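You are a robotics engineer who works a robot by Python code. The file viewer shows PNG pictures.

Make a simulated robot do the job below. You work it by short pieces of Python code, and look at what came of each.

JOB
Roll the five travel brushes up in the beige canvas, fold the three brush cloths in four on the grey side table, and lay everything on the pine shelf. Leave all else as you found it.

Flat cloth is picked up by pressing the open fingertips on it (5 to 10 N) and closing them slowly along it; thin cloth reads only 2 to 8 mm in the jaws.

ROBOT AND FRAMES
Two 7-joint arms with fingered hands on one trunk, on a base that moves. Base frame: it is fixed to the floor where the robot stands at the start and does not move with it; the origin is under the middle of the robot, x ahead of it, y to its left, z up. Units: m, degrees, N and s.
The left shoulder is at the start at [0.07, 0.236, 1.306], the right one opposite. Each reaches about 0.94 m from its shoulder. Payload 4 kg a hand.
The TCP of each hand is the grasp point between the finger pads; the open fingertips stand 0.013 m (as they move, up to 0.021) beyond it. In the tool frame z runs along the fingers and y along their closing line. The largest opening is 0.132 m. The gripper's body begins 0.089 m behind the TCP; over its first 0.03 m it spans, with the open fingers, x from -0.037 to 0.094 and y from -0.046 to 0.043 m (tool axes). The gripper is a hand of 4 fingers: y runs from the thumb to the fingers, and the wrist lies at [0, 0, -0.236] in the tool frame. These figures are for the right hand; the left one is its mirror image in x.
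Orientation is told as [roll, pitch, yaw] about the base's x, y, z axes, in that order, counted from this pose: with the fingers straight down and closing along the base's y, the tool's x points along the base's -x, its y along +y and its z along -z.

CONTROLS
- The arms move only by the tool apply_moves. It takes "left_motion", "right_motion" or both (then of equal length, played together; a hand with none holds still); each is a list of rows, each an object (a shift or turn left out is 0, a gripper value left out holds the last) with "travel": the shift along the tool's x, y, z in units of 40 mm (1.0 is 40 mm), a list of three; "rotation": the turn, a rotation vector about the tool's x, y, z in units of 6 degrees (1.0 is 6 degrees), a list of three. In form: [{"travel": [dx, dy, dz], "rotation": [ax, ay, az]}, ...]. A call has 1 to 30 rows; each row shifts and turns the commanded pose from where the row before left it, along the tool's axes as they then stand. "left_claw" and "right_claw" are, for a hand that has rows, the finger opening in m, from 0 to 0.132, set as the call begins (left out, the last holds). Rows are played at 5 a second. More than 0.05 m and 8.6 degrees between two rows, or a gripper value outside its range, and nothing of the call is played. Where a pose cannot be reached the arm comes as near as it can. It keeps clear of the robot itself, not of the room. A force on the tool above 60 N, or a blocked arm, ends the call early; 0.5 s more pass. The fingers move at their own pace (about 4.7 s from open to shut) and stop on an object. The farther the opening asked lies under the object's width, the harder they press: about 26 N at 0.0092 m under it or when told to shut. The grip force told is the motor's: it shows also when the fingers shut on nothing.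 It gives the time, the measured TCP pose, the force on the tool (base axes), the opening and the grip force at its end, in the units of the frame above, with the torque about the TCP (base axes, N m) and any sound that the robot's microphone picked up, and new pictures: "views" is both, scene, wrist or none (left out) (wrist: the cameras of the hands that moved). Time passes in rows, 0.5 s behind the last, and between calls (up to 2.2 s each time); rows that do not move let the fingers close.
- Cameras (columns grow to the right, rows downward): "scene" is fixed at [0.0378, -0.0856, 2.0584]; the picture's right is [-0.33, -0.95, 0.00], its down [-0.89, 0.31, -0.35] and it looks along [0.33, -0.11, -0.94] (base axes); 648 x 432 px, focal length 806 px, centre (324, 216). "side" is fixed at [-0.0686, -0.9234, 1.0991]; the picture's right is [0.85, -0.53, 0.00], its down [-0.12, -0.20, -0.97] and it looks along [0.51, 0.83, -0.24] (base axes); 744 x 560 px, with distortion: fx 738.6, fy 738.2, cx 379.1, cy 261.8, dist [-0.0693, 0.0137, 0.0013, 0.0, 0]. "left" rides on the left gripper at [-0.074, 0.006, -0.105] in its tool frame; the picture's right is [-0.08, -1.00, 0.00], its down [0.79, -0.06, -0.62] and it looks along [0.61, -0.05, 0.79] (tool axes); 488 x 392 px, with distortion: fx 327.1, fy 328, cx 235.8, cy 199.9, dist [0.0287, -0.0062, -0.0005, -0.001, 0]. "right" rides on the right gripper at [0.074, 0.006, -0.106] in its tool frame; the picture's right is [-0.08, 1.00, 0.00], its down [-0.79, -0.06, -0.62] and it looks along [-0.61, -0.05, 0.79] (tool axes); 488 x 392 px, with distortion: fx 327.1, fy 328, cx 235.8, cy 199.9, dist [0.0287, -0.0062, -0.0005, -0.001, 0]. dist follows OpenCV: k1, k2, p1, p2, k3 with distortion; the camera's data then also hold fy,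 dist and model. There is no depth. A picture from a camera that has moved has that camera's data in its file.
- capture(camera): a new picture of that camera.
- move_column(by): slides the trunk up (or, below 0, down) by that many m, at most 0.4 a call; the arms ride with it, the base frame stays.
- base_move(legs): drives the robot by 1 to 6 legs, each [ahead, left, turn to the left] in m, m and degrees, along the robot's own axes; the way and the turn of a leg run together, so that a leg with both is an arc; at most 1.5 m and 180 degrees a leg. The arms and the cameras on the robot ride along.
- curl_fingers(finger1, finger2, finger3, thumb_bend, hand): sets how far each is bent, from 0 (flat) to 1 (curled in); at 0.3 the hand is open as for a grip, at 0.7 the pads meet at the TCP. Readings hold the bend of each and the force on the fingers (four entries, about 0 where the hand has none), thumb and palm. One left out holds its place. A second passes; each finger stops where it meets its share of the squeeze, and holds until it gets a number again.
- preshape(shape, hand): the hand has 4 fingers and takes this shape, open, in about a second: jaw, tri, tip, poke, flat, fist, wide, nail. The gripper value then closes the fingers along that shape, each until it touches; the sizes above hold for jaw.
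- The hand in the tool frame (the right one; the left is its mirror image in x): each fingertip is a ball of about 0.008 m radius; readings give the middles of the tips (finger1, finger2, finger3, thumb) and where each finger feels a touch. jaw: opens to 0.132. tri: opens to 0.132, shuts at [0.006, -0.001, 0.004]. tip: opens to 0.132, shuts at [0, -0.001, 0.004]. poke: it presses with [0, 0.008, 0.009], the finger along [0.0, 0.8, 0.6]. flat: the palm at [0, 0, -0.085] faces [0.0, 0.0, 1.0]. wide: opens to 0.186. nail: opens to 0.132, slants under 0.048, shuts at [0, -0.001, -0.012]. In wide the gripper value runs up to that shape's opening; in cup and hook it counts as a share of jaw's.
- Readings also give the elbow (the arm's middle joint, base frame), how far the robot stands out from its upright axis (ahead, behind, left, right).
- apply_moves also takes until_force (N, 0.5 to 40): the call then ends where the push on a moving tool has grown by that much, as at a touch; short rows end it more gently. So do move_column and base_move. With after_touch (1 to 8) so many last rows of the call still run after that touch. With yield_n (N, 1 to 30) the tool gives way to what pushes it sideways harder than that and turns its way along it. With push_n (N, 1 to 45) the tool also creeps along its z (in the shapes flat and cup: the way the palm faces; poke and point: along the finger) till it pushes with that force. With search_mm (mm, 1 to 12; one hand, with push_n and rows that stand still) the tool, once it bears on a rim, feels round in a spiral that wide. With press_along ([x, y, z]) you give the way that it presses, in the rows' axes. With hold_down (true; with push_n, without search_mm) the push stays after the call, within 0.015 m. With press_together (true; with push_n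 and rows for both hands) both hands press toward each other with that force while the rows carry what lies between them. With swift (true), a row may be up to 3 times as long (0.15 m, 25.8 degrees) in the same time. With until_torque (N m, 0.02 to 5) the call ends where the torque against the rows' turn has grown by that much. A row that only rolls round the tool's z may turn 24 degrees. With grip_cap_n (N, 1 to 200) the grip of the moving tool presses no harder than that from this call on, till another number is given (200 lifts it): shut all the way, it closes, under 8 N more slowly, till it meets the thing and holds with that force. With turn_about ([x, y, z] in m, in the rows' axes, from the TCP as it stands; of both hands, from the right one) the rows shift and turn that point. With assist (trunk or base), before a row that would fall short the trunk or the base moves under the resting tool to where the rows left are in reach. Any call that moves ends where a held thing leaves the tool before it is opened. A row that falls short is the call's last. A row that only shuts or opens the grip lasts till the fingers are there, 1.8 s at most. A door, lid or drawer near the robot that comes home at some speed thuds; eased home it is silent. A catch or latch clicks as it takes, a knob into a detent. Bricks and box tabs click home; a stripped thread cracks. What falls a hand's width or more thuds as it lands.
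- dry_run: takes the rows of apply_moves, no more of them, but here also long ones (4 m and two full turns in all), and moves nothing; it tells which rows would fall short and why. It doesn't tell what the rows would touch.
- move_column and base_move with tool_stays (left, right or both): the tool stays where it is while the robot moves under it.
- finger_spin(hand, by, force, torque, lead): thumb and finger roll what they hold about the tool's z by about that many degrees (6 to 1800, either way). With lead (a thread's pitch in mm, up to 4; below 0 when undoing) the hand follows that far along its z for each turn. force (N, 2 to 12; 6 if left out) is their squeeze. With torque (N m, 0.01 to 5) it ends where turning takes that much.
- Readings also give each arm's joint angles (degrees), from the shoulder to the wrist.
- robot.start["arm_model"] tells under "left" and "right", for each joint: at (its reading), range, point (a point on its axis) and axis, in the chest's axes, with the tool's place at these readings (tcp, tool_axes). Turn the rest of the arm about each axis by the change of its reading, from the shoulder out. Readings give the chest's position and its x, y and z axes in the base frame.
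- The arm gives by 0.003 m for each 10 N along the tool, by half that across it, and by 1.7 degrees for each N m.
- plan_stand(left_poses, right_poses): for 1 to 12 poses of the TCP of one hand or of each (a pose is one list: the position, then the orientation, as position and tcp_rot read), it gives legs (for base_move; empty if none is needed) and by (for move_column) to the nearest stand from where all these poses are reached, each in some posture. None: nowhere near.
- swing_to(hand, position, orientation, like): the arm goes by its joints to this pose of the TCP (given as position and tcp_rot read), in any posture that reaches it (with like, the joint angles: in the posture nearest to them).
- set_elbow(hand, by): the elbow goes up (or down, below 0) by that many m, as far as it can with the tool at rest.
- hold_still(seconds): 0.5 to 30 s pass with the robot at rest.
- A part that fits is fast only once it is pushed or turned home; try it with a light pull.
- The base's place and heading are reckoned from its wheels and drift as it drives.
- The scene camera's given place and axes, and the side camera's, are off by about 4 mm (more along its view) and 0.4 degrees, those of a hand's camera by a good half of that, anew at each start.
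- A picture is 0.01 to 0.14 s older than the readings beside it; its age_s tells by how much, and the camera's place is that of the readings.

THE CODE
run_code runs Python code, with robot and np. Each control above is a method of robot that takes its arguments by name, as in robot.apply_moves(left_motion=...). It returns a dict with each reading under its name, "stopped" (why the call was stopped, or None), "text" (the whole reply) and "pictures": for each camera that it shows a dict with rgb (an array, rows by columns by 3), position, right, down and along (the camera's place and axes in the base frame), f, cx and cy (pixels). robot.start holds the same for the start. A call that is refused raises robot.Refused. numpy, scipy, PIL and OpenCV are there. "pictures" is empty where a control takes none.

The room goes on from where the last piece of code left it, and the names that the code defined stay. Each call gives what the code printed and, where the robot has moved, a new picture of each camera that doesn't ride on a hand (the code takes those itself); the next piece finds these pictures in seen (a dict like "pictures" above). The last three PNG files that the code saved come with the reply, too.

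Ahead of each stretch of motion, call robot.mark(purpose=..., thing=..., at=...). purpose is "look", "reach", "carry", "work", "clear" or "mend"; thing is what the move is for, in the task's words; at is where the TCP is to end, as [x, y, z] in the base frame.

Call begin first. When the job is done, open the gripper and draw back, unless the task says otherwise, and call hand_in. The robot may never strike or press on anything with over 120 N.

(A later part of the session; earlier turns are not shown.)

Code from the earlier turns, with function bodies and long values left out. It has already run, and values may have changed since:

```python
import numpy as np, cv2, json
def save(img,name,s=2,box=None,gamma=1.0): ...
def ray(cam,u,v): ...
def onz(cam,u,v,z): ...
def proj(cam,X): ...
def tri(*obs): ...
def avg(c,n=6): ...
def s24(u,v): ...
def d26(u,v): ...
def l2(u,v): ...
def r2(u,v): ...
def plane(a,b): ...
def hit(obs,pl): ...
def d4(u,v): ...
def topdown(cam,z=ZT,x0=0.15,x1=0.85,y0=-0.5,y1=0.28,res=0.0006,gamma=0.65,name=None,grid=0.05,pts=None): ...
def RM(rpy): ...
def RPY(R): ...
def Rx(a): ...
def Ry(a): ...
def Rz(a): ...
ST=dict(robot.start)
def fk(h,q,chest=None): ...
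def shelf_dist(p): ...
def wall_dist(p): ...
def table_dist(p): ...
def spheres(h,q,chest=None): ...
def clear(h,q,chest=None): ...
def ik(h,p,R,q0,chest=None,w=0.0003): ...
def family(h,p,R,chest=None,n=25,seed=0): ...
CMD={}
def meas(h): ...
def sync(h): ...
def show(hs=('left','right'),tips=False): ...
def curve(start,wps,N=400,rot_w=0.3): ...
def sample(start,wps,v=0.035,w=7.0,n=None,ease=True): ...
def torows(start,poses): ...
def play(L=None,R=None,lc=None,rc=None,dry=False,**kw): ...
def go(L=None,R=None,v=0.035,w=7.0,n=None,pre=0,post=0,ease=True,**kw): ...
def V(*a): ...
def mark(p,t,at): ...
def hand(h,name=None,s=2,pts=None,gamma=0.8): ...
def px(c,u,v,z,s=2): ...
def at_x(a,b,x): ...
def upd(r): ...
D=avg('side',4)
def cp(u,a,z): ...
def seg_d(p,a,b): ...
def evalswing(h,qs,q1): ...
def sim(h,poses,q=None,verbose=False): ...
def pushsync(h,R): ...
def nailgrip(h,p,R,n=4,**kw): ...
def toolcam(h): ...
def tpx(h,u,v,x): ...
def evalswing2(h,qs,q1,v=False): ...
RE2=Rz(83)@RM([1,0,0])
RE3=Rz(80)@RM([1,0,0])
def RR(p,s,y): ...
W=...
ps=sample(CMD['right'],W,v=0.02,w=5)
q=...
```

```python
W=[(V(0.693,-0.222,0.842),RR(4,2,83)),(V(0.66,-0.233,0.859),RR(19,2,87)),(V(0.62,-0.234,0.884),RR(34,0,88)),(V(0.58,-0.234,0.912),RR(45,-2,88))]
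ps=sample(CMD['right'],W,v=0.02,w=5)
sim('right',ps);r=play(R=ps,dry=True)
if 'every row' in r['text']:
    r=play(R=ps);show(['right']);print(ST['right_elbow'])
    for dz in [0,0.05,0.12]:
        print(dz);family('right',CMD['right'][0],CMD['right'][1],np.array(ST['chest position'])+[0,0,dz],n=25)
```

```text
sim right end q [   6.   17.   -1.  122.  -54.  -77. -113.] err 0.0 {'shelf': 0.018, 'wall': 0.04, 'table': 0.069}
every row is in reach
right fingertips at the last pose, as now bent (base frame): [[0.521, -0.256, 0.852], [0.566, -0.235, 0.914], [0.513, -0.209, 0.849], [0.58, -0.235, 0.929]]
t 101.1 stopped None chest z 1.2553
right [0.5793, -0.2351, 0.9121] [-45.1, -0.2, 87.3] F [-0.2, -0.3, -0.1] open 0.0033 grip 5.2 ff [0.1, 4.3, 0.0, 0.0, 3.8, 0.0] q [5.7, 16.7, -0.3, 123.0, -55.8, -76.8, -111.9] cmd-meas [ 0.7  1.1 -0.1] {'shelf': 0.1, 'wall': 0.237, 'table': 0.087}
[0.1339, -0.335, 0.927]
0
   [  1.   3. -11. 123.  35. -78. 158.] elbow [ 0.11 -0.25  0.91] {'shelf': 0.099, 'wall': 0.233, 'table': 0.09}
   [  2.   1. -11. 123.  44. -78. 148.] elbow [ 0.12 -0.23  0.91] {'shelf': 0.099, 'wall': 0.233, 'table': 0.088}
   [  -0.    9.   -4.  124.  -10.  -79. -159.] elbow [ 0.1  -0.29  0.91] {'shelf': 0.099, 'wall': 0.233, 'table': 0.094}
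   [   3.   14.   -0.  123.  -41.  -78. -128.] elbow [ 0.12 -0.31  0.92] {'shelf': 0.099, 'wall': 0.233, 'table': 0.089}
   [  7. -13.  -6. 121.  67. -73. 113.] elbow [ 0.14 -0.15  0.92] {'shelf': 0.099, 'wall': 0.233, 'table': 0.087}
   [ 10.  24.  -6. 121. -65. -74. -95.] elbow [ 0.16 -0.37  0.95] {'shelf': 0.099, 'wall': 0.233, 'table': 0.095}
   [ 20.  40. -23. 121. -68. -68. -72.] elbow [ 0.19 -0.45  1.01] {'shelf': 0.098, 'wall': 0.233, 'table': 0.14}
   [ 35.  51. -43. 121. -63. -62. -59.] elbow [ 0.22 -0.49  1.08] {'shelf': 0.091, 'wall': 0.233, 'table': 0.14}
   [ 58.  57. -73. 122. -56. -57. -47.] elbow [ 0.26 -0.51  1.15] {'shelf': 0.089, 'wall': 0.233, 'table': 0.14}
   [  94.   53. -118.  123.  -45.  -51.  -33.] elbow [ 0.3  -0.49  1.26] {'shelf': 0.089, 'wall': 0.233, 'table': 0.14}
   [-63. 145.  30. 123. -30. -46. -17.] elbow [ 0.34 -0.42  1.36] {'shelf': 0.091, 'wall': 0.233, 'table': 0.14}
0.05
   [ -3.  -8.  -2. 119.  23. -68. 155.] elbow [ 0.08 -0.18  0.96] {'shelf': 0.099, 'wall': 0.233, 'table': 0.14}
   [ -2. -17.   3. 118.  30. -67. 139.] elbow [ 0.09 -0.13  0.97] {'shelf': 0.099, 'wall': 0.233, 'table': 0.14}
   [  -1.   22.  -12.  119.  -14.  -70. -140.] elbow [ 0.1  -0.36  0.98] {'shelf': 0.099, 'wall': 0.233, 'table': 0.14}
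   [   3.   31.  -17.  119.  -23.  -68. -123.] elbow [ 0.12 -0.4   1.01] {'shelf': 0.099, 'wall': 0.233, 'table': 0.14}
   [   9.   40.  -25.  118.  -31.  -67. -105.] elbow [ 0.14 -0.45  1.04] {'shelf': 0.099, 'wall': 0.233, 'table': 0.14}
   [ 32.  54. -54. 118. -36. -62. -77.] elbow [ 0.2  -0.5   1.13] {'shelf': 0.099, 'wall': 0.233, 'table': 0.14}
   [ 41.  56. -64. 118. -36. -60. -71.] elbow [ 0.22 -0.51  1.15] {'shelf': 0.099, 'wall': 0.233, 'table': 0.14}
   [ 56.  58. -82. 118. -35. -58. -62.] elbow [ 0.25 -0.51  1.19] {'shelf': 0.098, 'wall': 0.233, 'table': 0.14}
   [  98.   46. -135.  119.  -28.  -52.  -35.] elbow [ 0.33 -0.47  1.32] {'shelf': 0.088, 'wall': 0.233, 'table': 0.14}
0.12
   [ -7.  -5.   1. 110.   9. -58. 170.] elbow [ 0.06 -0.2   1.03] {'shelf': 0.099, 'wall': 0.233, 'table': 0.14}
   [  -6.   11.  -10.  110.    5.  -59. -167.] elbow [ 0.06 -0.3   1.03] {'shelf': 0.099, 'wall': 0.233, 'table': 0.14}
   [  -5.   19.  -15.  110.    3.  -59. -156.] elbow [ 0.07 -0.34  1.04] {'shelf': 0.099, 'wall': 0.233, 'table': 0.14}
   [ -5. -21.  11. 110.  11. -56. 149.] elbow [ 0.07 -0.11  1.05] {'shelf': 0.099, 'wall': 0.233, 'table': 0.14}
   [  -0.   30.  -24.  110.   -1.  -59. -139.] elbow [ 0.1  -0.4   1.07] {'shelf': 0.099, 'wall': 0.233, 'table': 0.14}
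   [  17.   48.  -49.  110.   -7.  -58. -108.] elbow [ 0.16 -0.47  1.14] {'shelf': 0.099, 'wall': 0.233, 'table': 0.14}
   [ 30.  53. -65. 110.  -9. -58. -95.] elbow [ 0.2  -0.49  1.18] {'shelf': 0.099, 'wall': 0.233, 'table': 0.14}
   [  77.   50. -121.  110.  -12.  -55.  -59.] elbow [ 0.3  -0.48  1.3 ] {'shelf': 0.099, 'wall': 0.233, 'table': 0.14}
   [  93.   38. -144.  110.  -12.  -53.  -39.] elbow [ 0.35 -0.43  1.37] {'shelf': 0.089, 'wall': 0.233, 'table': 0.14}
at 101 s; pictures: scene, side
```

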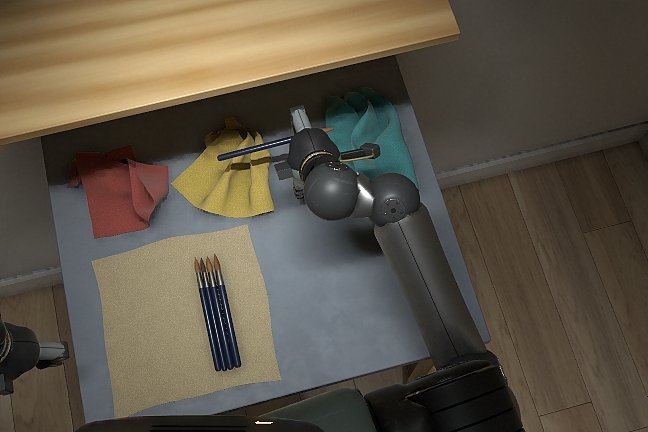

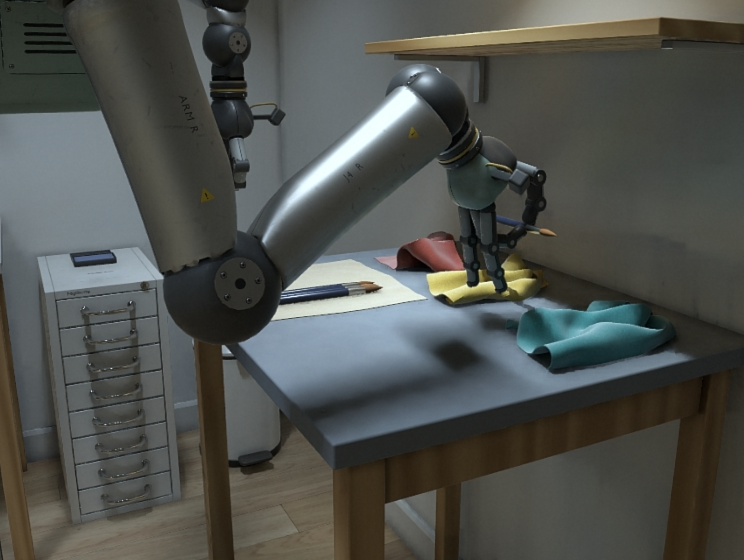

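```python
C0h=np.array([0.004,-0.0024,1.3055])
def track(h,poses,q,ch):
    out=[]
    for p,R in poses:
        q,e=ik(h,p,R,q,ch);out.append((q,e,clear(h,q,ch)))
    return out
for dz in [0,0.06,0.12]:
    ch=C0h+[0,0,dz]
    for h,q0_,pos in [('left',[84,0,-120,99,-66,-10,-86],V(0.39,0.02,0.825)),('right',[84,12,-118,108,-61,-15,99],V(0.39,-0.02,0.825))]:
        q0_,e=ik(h,pos,RM([0,0,-5]),q0_,ch)
        for sgn in [1,-1]:
            angs=[sgn*a for a in range(0,81,10)]
            o=track(h,[(pos,Rz(-5)@RM([a,0,0])) for a in angs],q0_,ch)
            ok=[a for a,(q,e,c) in zip(angs,o) if e<0.01]
            i=len(ok)-1
            print(dz,h,'max',ok[-1],o[i][0].round(0),o[i][2])
```

```text
0 left max 30 [  87.  -21. -129.   81.  -82.    7.  -83.] {'shelf': 0.14, 'wall': 0.314, 'table': 0.07}
0 left max -80 [  52.   44. -112.   87.    8.   44. -138.] {'shelf': 0.286, 'wall': 0.312, 'table': -0.006}
0 right max 80 [  49.   47. -114.   92.   18.   34.   45.] {'shelf': 0.216, 'wall': 0.362, 'table': -0.006}
0 right max -30 [  86.  -20. -129.   77.  -82.   11.  101.] {'shelf': 0.132, 'wall': 0.348, 'table': 0.07}
0.06 left max 20 [  79.  -12. -127.   82.  -75.   -6.  -87.] {'shelf': 0.127, 'wall': 0.314, 'table': 0.078}
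0.06 left max -80 [  46.   37. -113.   73.   13.   50. -137.] {'shelf': 0.28, 'wall': 0.312, 'table': -0.006}
0.06 right max 80 [  43.   39. -115.   78.   24.   40.   47.] {'shelf': 0.215, 'wall': 0.362, 'table': -0.006}
0.06 right max -20 [  78.  -11. -124.   79.  -76.   -4.   98.] {'shelf': 0.118, 'wall': 0.334, 'table': 0.078}
0.12 left max 20 [  72.  -14. -131.   71.  -70.   -8.  -93.] {'shelf': 0.125, 'wall': 0.314, 'table': 0.078}
0.12 left max -80 [  39.   28. -111.   54.   17.   58. -135.] {'shelf': 0.273, 'wall': 0.312, 'table': -0.006}
0.12 right max 80 [  36.   31. -112.   60.   29.   47.   50.] {'shelf': 0.226, 'wall': 0.362, 'table': -0.006}
0.12 right max -20 [  70.  -13. -128.   68.  -72.   -6.   92.] {'shelf': 0.122, 'wall': 0.352, 'table': 0.078}
at 101 s; pictures: none, as the robot has not moved
```

```python
r=upd(robot.set_elbow(hand='right',by=0.31));show(['right']);print(ST['right_elbow'])
r=upd(robot.move_column(by=0.05));show()
for h in ['left','right']: CMD[h]=(meas(h)[0],CMD[h][1])
S=avg('scene',4);topdown(S,z=0.807,name='top.png',x0=0.22,x1=0.56,y0=-0.2,y1=0.2,res=0.0004);
pE=V(0.418,-0.0495,0.817)
W=[(V(0.50,-0.19,0.93),Ry(-22)@RM([0,0,115])),(pE+[0.003,-0.03,0.035],RM([0,0,168])),(pE,RM([0,0,175]))]
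sim('right',sample(CMD['right'],W));r=go(R=W,dry=True)
```

```text
t 104.2 stopped None chest z 1.2544
right [0.579, -0.2355, 0.9116] [-44.8, -0.1, 87.4] F [0.3, 0.0, -0.6] open 0.0033 grip 5.1 ff [0.0, 4.2, 0.0, 0.0, 3.8, 0.0] q [83.8, 56.4, -103.8, 123.5, -50.0, -53.3, -36.7] cmd-meas [1.  1.5 0.4] {'shelf': 0.091, 'wall': 0.236, 'table': 0.142}
[0.285, -0.5082, 1.224]
t 105.5 stopped None chest z 1.3049
left [0.3586, 0.2395, 0.9699] [0.2, 0.1, -5.1] F [0.0, 0.6, -0.5] open 0.0189 grip 0.1 ff [0.1, 0.0, 0.0, 0.0, 0.1, 0.0] q [110.4, 53.7, -119.4, 138.6, -72.9, -1.5, -103.5] cmd-meas [  0.    0.2 -49.3] {'shelf': 0.155, 'wall': 0.364, 'table': 0.232}
right [0.5798, -0.2358, 0.9619] [-45.2, 0.1, 87.3] F [0.1, -0.4, -0.4] open 0.0033 grip 5.0 ff [0.0, 4.2, 0.1, 0.0, 3.8, 0.1] q [84.2, 56.3, -104.7, 123.5, -49.2, -53.8, -37.0] cmd-meas [  0.2   1.8 -49.9] {'shelf': 0.064, 'wall': 0.236, 'table': 0.192}
sim right end q [  81.   17. -112.  103.  -68.  -14.  -91.] err 0.0 {'shelf': 0.065, 'wall': 0.238, 'table': 0.077}
every row is in reach
right fingertips at the last pose, as now bent (base frame): [[0.433, -0.134, 0.816], [0.416, -0.057, 0.827], [0.386, -0.139, 0.819], [0.418, -0.037, 0.829]]
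at 105 s; pictures: scene, side, top.png
```

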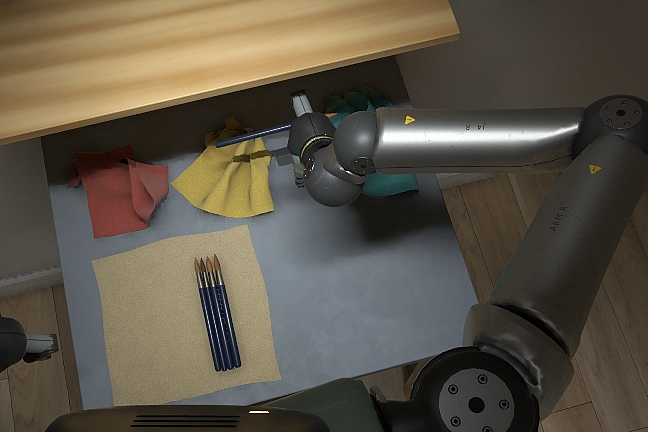

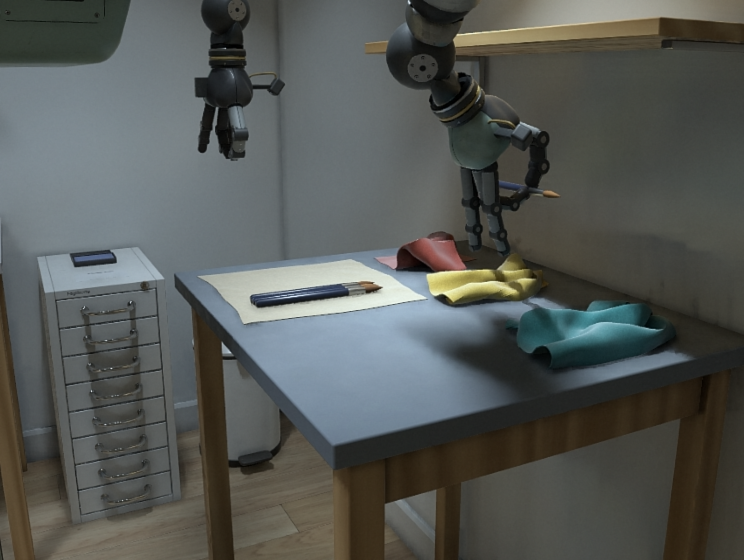

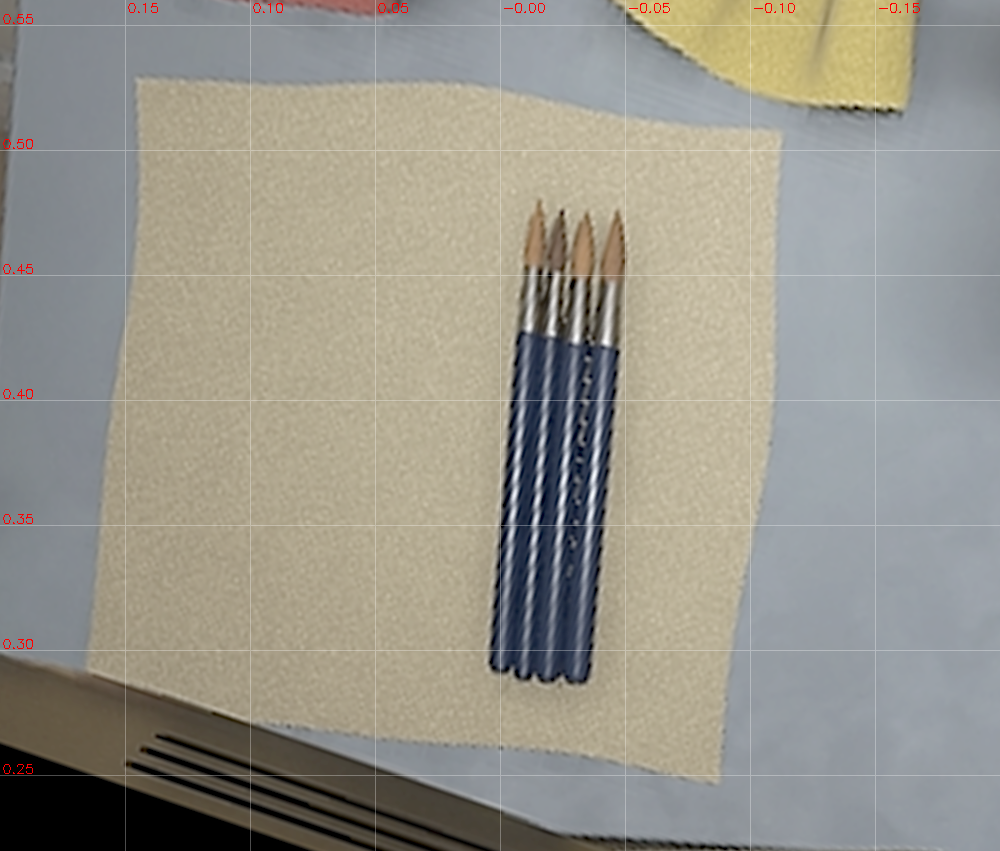

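```python
pE=V(0.420,-0.0275,0.815);RE5=Rz(175.3)@RM([1,0,0])
mark('carry','travel brush',pE)
W=[(V(0.50,-0.18,0.93),Ry(-22)@RM([0,0,115])),(pE+[0.003,-0.025,0.035],RM([0,0,168])),(pE,RE5)]
r=go(R=W,v=0.03);show(['right'])
cr=hand('right')
```

```text
t 109.2 stopped None chest z 1.3043
right [0.4194, -0.0274, 0.8145] [0.9, -0.2, 175.3] F [0.3, 0.1, -0.4] open 0.0033 grip 4.8 ff [0.0, 4.2, 0.0, 0.1, 4.1, 0.0] q [80.7, 12.8, -111.4, 99.5, -69.1, -12.7, -89.0] cmd-meas [ 0.6 -0.1  0.5] {'shelf': 0.084, 'wall': 0.283, 'table': 0.076}
at 109 s; pictures: scene, side, right.png
```

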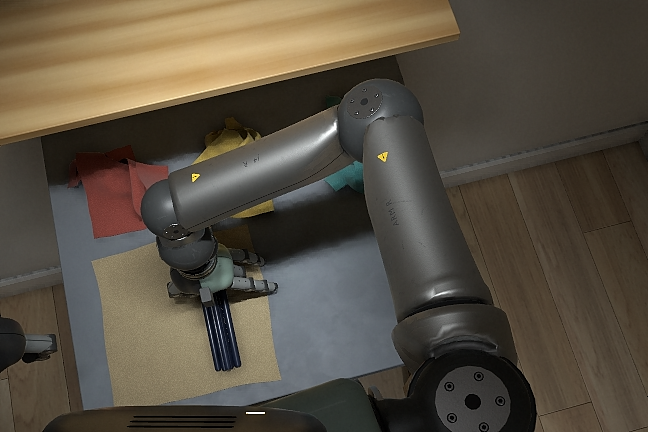

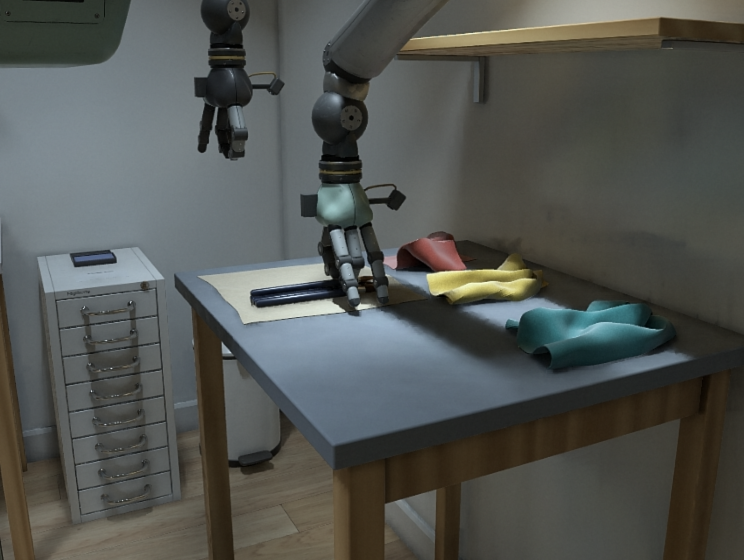

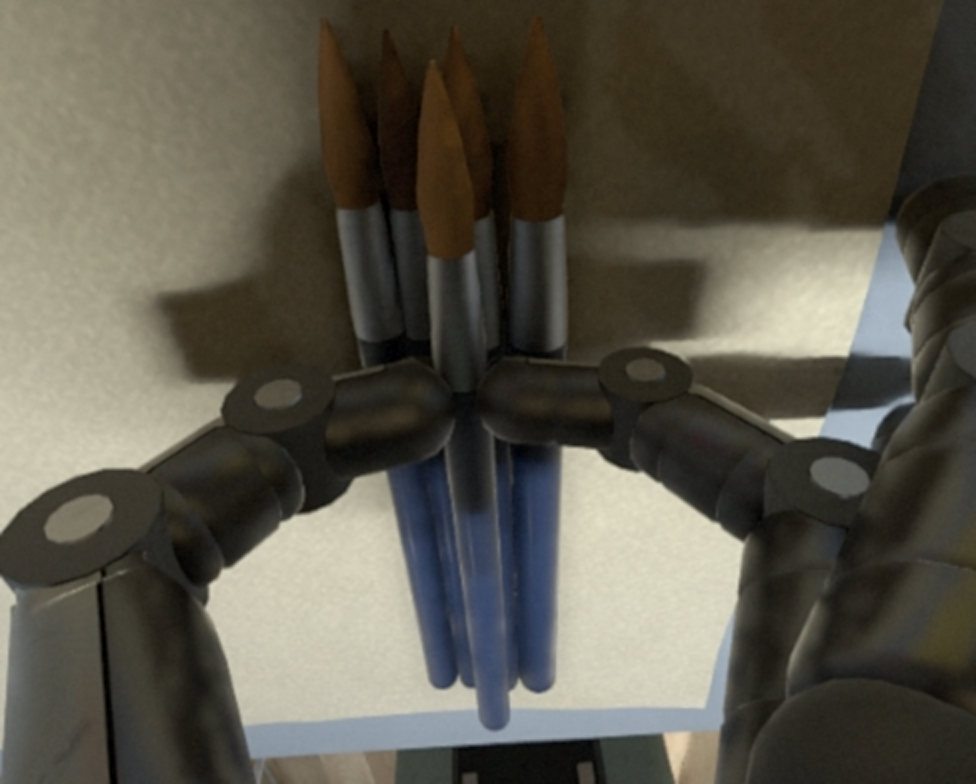

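```python
r=go(R=[(CMD['right'][0]+[0,0.0025,-0.001],None)],n=1)
mark('clear','travel brush',pE+[0,0,0.03])
r=play(R=[CMD['right']]*2,rc=0.02);show(['right'])
cr=hand('right')
```

```text
t 111.4 stopped None chest z 1.3042
right [0.4192, -0.0251, 0.8139] [0.9, -0.2, 175.2] F [-0.1, 0.0, 0.0] open 0.0198 grip 0.1 ff [0.1, 0.1, 0.0, 0.0, 0.0, 0.0] q [80.6, 12.4, -111.4, 99.3, -69.1, -12.8, -88.9] cmd-meas [0.8 0.1 0.1] {'shelf': 0.085, 'wall': 0.283, 'table': 0.076}
at 111 s; pictures: scene, side, right.png
```

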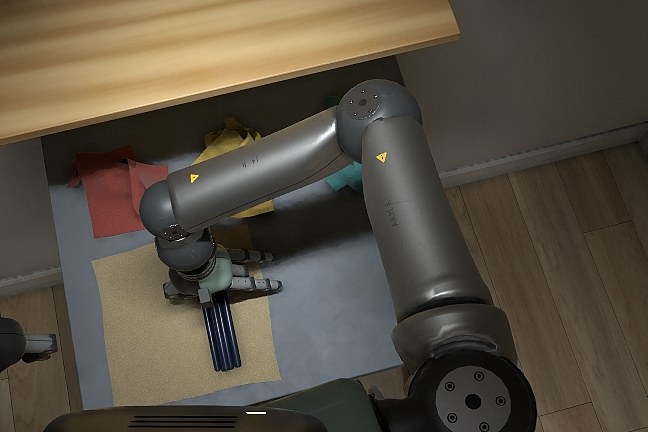

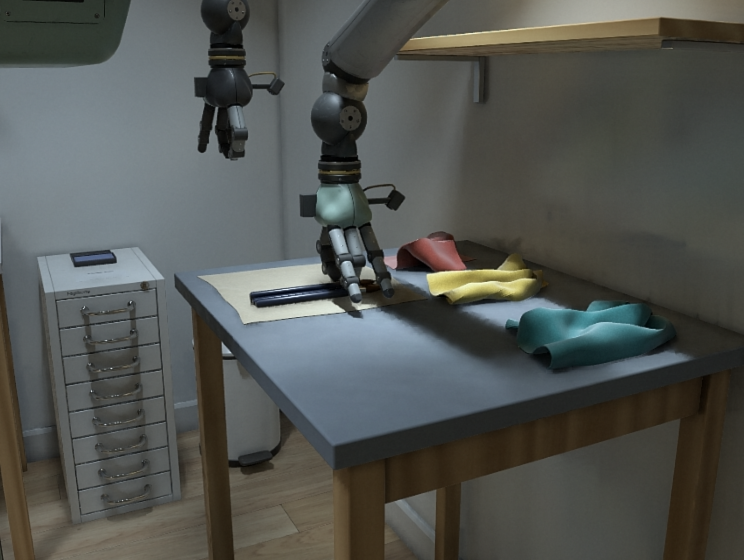

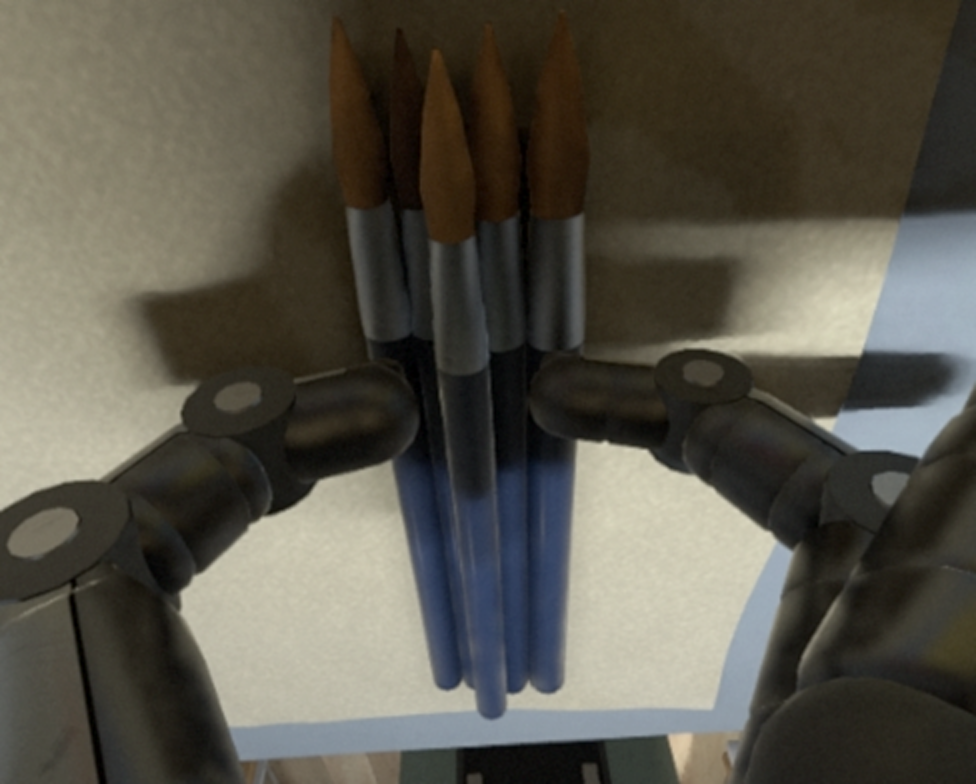

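```python
def armgap(ql,qr):
    A=spheres('left',ql);B=spheres('right',qr)
    return round(float((np.linalg.norm(A[:,None,:3]-B[None,:,:3],axis=2)-A[:,None,3]-B[None,:,3]).min()),3)
def sim2(L,R):
    ql=np.array(ST['left_joint angles']);qr=np.array(ST['right_joint angles']);g=9;sh=9;tb=9;em=0
    for (p,A),(q,B) in zip(L,R):
        ql,e1=ik('left',p,A,ql);qr,e2=ik('right',q,B,qr);g=min(g,armgap(ql,qr));em=max(em,e1,e2)
        a,b=clear('left',ql),clear('right',qr);sh=min(sh,a['shelf'],b['shelf']);tb=min(tb,a['table'],b['table'])
    print('gap',g,'shelf',sh,'table',tb,'err',round(em,3),ql.round(0),qr.round(0))
def both(Lw,Rw,v=0.035,w=7.0,n=None,ease=True):
    if n is None: n=max(len(sample(CMD['left'],Lw,v,w,ease=ease)),len(sample(CMD['right'],Rw,v,w,ease=ease)))
    return sample(CMD['left'],Lw,v,w,n,ease),sample(CMD['right'],Rw,v,w,n,ease)
mark('reach','edge of the beige canvas',[0.32,-0.071,0.817])
r=go(R=[(CMD['right'][0]+[-0.01,-0.01,0.05],None)],n=3)
upd(robot.preshape(shape='jaw',hand='right'));upd(robot.preshape(shape='jaw',hand='left'))
RY=RM([0,0,-5])
hR=V(0.318,-0.071,0.85);hL=V(0.455,-0.084,0.85)
Lp,Rp=both([(V(0.42,0.12,0.93),RY),(V(0.452,-0.02,0.88),RY),(hL,RY)],[(V(0.35,-0.09,0.87),RM([0,0,100])),(V(0.32,-0.08,0.865),RM([0,0,30])),(hR,RY)],w=7.6)
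print(len(Lp));sim2(Lp,Rp);r=play(Lp,Rp,dry=True)
```

```text
26
gap 0.007 shelf 0.063 table 0.11 err 0.0 [  88.   -7. -115.   81.  -65.    2.  -96.] [  75.   23. -104.  124.  -81.  -23.  106.]
every row is in reach
left fingertips at the last pose, as now bent (base frame): [[0.485, -0.011, 0.845], [0.462, -0.014, 0.844], [0.439, -0.007, 0.845], [0.45, -0.156, 0.845]]
right fingertips at the last pose, as now bent (base frame): [[0.301, 0.004, 0.844], [0.323, 0.002, 0.844], [0.346, 0.0, 0.844], [0.311, -0.146, 0.845]]
at 115 s; pictures: scene, side
```

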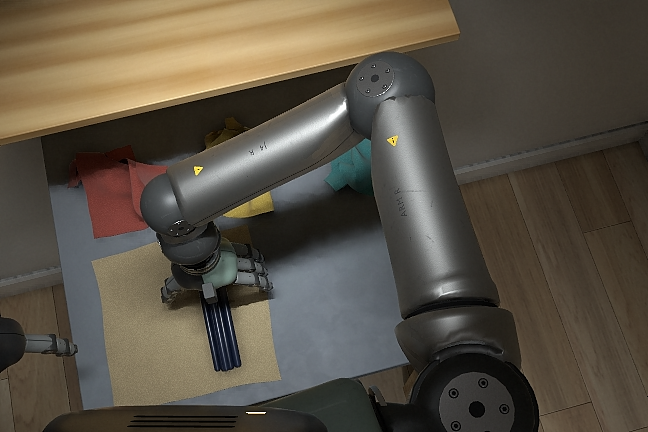

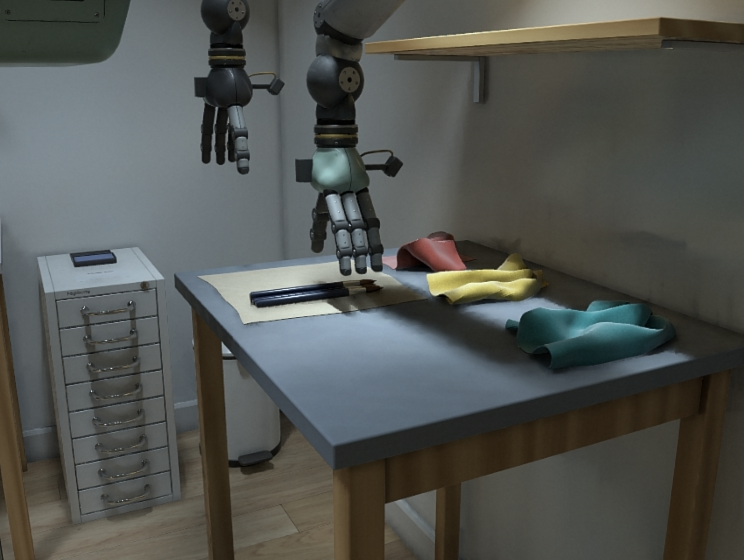

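```python
hR=V(0.305,-0.069,0.848);hL=V(0.460,-0.085,0.848)
Lp,Rp=both([(V(0.42,0.14,0.93),RY),(V(0.457,0.0,0.88),RY),(hL,RY)],[(V(0.335,-0.09,0.87),RM([0,0,100])),(V(0.307,-0.08,0.865),RM([0,0,30])),(hR,RY)],w=7.6)
sim2(Lp,Rp);r=play(Lp,Rp,dry=True)
if 'every row' in r['text']:
    r=play(Lp,Rp,lc=0.026,rc=0.026);show(tips=True)
    cl=hand('left');cr=hand('right')
```

```text
gap 0.02 shelf 0.058 table 0.108 err 0.0 [  88.   -7. -115.   80.  -65.    2.  -97.] [  75.   22. -106.  125.  -81.  -24.  108.]
every row is in reach
left fingertips at the last pose, as now bent (base frame): [[0.49, -0.012, 0.843], [0.467, -0.015, 0.842], [0.444, -0.008, 0.843], [0.455, -0.157, 0.843]]
right fingertips at the last pose, as now bent (base frame): [[0.288, 0.006, 0.842], [0.311, 0.004, 0.842], [0.334, 0.002, 0.842], [0.298, -0.144, 0.843]]
t 120.9 stopped None chest z 1.3042
left [0.4609, -0.085, 0.8476] [0.1, 0.2, -5.1] F [-0.5, 0.7, -0.2] open 0.0276 grip 0.0 ff [0.1, 0.1, 0.0, 0.0, 0.0, 0.0] q [88.1, -6.4, -114.8, 80.8, -65.5, 1.9, -97.0] cmd-meas [-0.9  0.   0.4] {'shelf': 0.059, 'wall': 0.237, 'table': 0.11}
   tips [[-0.0225, 0.0216, 0.005], [-0.0001, 0.0202, 0.0048], [0.0232, 0.0212, 0.0052], [-0.0002, -0.0232, 0.0031]] bend [0.62, 0.62, 0.62, 0.61]
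right [0.3047, -0.0696, 0.8475] [0.2, 0.1, -4.7] F [-0.1, 0.0, 0.1] open 0.027 grip 0.0 ff [0.0, 0.0, 0.0, 0.0, 0.1, 0.0] q [84.2, 17.8, -115.6, 126.7, -70.5, -20.7, 111.2] cmd-meas [0.3 0.6 0.5] {'shelf': 0.106, 'wall': 0.31, 'table': 0.109}
   tips [[0.0229, 0.021, 0.0046], [-0.0002, 0.0213, 0.0051], [-0.0225, 0.0207, 0.0049], [-0.0004, -0.0236, 0.0033]] bend [0.62, 0.62, 0.62, 0.61]
at 121 s; pictures: scene, side, left.png, right.png
```

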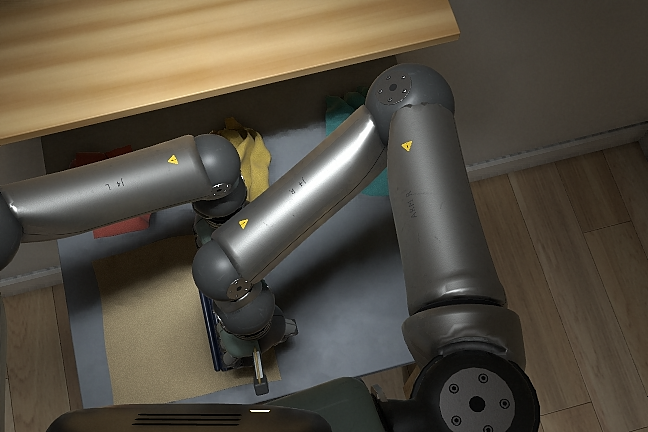

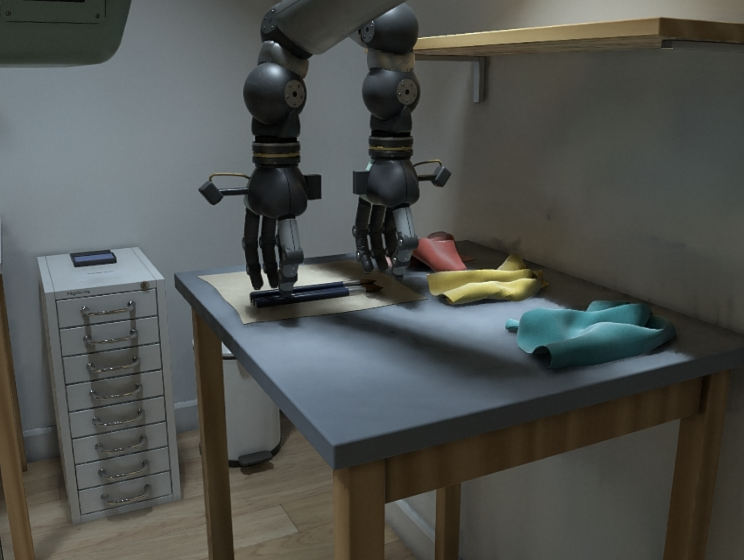

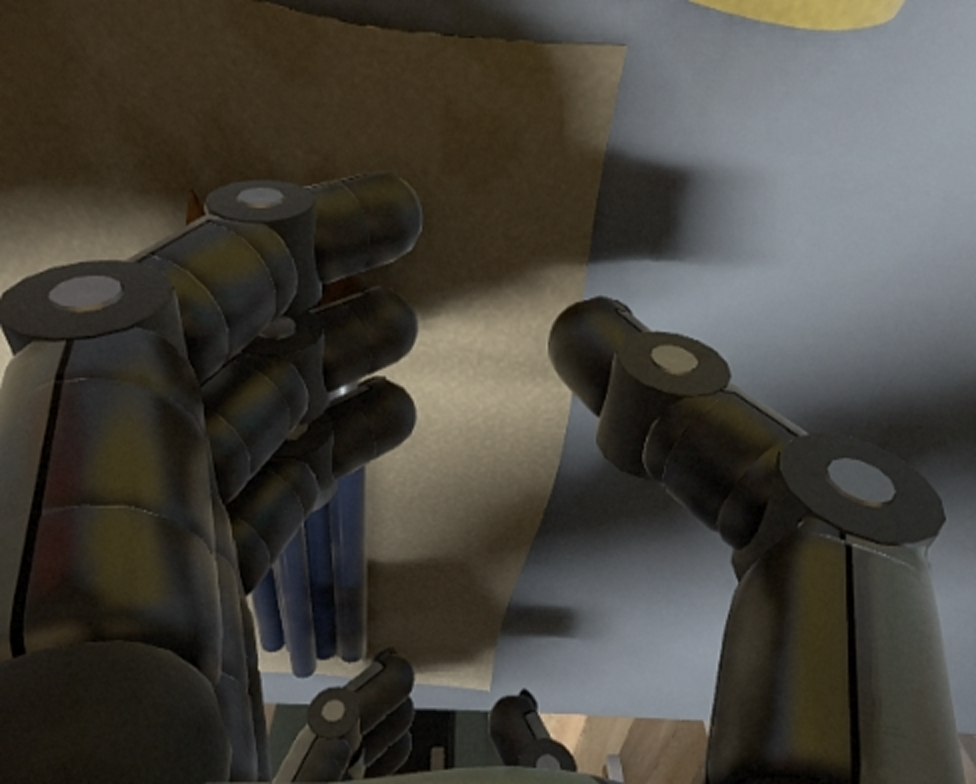

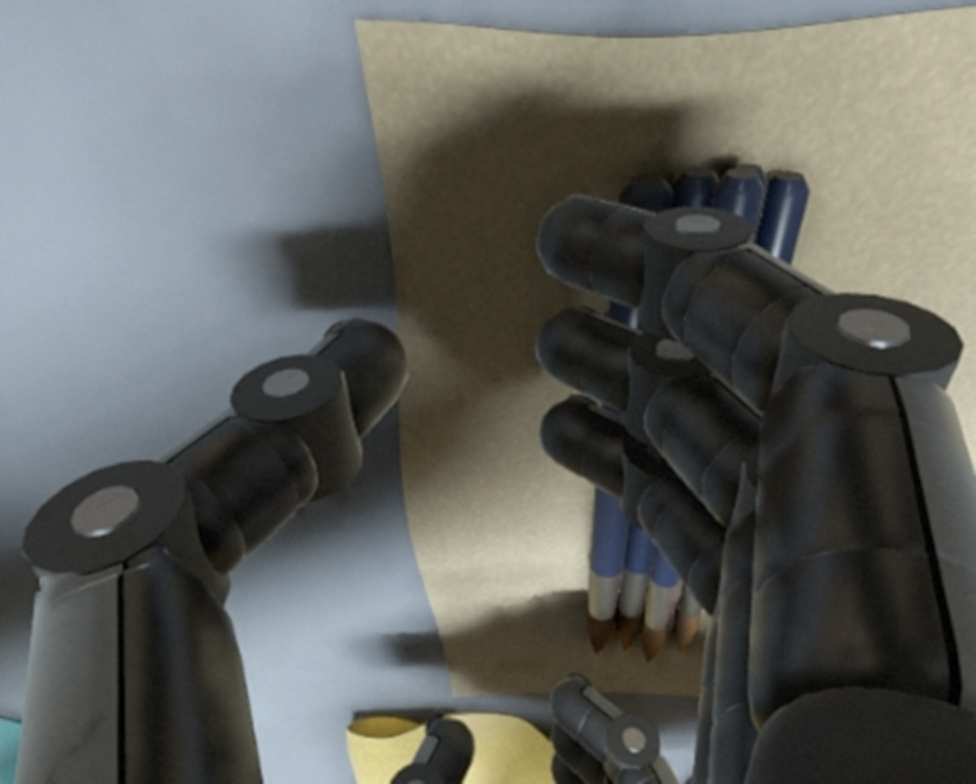

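```python
for p in [(626,46),(603,170),(588,280),(570,410)]: print('L edge',px(cl,*p,0.803))
print('L rear brush',px(cl,366,480,0.808),px(cl,365,655,0.808))
for p in [(356,20),(385,200),(396,290),(400,430)]: print('R edge',px(cr,*p,0.803))
print('R rear brush',px(cr,620,195,0.808),px(cr,594,520,0.808),'front',px(cr,808,185,0.807))
```

```text
L edge [ 0.5082 -0.1168  0.803 ]
L edge [ 0.4834 -0.115   0.803 ]
L edge [ 0.4557 -0.1144  0.803 ]
L edge [ 0.4133 -0.1134  0.803 ]
L rear brush [ 0.3899 -0.0512  0.808 ] [ 0.2909 -0.0401  0.808 ]
R edge [ 0.2486 -0.0843  0.803 ]
R edge [ 0.285  -0.0875  0.803 ]
R edge [ 0.3084 -0.0904  0.803 ]
R edge [ 0.3547 -0.1     0.803 ]
R rear brush [ 0.2905 -0.0338  0.808 ] [ 0.3988 -0.0444  0.808 ] front [0.2956 0.0081 0.807 ]
at 121 s; pictures: none, as the robot has not moved
```

```python
r=go([(V(0.459,-0.088,0.8175),RY)],[(V(0.305,-0.0628,0.8175),RY)],n=4,lc=0.022,rc=0.022);show()
r=play([CMD['left']]*5,[CMD['right']]*5,push_n=6);pushsync('left',RY);pushsync('right',RY);show(tips=True)
print(ST.get('left_touch'),ST.get('right_touch'))
cl=hand('left');cr=hand('right')
```

```text
t 122.2 stopped None chest z 1.3042
left [0.4599, -0.0881, 0.8173] [0.1, 0.2, -5.1] F [-0.4, 0.5, -0.4] open 0.0222 grip 0.1 ff [0.0, 0.0, 0.0, 0.0, 0.1, 0.1] q [84.9, -8.0, -117.1, 77.1, -63.3, 0.7, -98.6] cmd-meas [-0.9  0.1  0.2] {'shelf': 0.059, 'wall': 0.238, 'table': 0.079}
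right [0.3042, -0.0635, 0.8165] [0.2, 0.1, -4.7] F [0.5, -0.1, 0.5] open 0.0237 grip 0.0 ff [0.0, 0.1, 0.6, 0.0, 0.1, 0.1] q [80.3, 16.5, -117.5, 122.1, -68.3, -23.8, 108.0] cmd-meas [0.8 0.7 1. ] {'shelf': 0.097, 'wall': 0.313, 'table': 0.078}
t 123.7 stopped None chest z 1.3042
left [0.4605, -0.0873, 0.8149] [0.2, 0.1, -5.0] F [-1.3, 1.5, 8.5] open 0.0204 grip 0.2 ff [0.0, 0.0, 0.0, 0.0, 1.9, 0.0] q [84.6, -8.1, -117.3, 76.5, -63.1, 0.7, -98.9] cmd-meas [0. 0. 0.] {'shelf': 0.059, 'wall': 0.238, 'table': 0.077}
   tips [[-0.0225, 0.0195, 0.0051], [-0.0009, 0.0189, 0.0047], [0.0233, 0.0188, 0.0049], [0.0006, -0.0196, 0.0041]] bend [0.63, 0.63, 0.63, 0.64]
right [0.3042, -0.0624, 0.8157] [0.4, 0.0, -4.6] F [0.1, 1.2, 5.4] open 0.0201 grip 1.2 ff [0.0, 0.0, 0.5, 0.0, 0.0, 0.0] q [80.2, 16.6, -117.5, 121.8, -68.0, -24.0, 107.5] cmd-meas [0. 0. 0.] {'shelf': 0.098, 'wall': 0.315, 'table': 0.077}
   tips [[0.0232, 0.0167, 0.0052], [0.0, 0.0172, 0.0048], [-0.0229, 0.0159, 0.0049], [0.0004, -0.0179, 0.0029]] bend [0.65, 0.65, 0.65, 0.64]
[None, None, None, [0.001, -0.0233, 0.0144]] [None, None, [-0.0229, 0.0308, 0.0016], None]
at 124 s; pictures: scene, side, left.png, right.png
```

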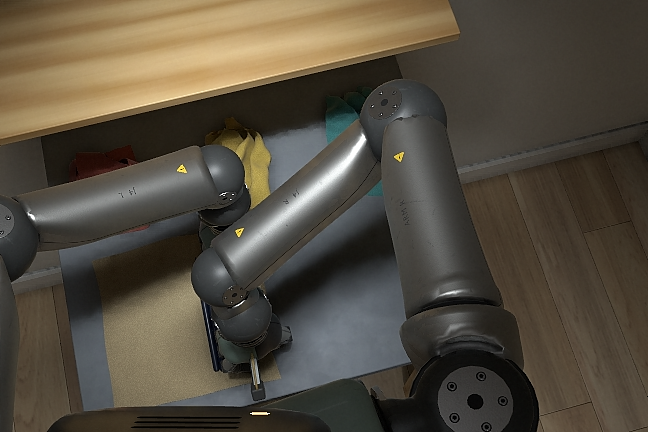

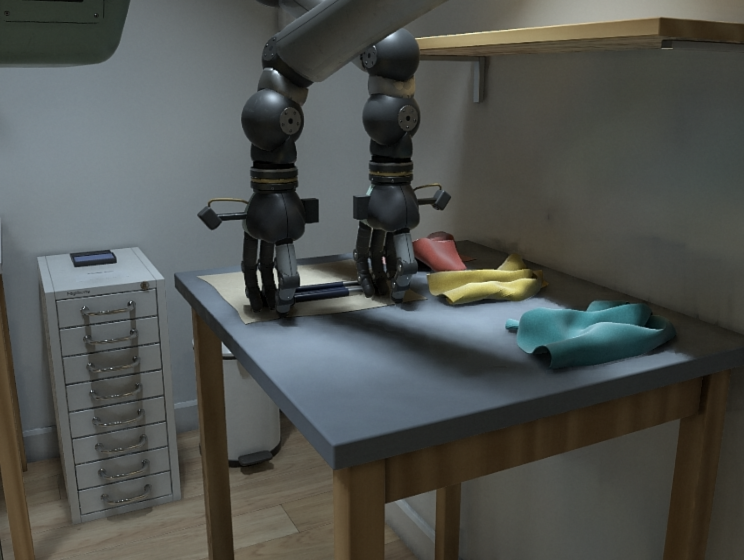

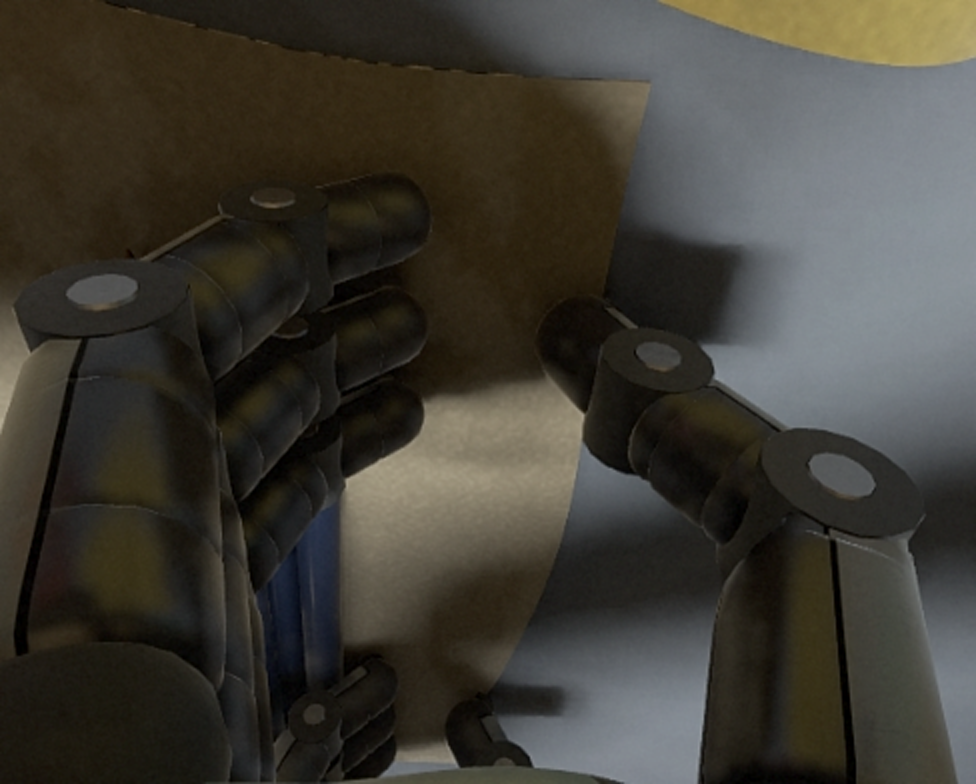

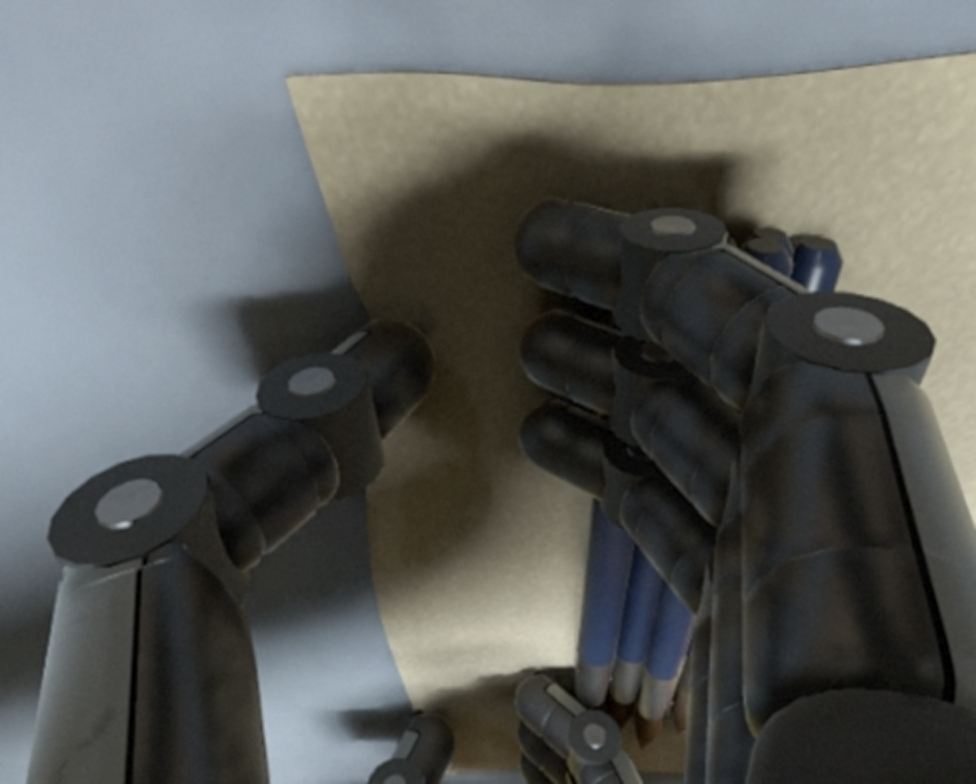

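```python
r=play([CMD['left']]*7,[CMD['right']]*7,lc=0,rc=0,push_n=6,grip_cap_n=14);pushsync('left',RY);pushsync('right',RY);show(tips=True)
print(ST.get('left_touch'),ST.get('right_touch'))
cl=hand('left',gamma=0.65);cr=hand('right',gamma=0.65)
def side(box=(190,200,500,350),s=5,name='sidez.png',gamma=0.75,n=3):
    global D
    D=avg('side',n);save(D['rgb'],name,s,box=box,gamma=gamma)
side()
```

```text
t 126.5 stopped None chest z 1.3044
left [0.4597, -0.0878, 0.8156] [0.1, 0.2, -5.1] F [-1.8, 0.0, 4.1] open 0.0 grip 13.6 ff [0.0, 0.4, 0.0, 0.0, 0.4, 0.0] q [84.7, -8.1, -117.2, 76.7, -63.1, 0.7, -98.9] cmd-meas [0. 0. 0.] {'shelf': 0.059, 'wall': 0.238, 'table': 0.078}
   tips [[-0.0234, -0.0036, 0.0017], [0.0002, 0.0095, 0.0066], [0.0232, -0.0002, 0.0034], [0.0004, -0.0074, 0.0035]] bend [0.75, 0.69, 0.73, 0.7]
right [0.3046, -0.0635, 0.815] [0.3, 0.1, -4.6] F [0.5, -0.6, 7.2] open 0.0063 grip 13.7 ff [0.1, 0.2, 0.0, 0.1, 0.0, 0.0] q [80.1, 16.6, -117.5, 121.8, -68.1, -23.9, 107.4] cmd-meas [0. 0. 0.] {'shelf': 0.098, 'wall': 0.315, 'table': 0.077}
   tips [[0.0235, 0.004, 0.0016], [0.0005, 0.0106, 0.0037], [-0.0226, 0.0049, 0.0031], [0.0002, -0.0065, -0.0004]] bend [0.72, 0.69, 0.72, 0.71]
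[None, None, None, [0.0014, -0.0091, 0.0153]] None
at 127 s; pictures: scene, side, left.png, right.png, sidez.png
```

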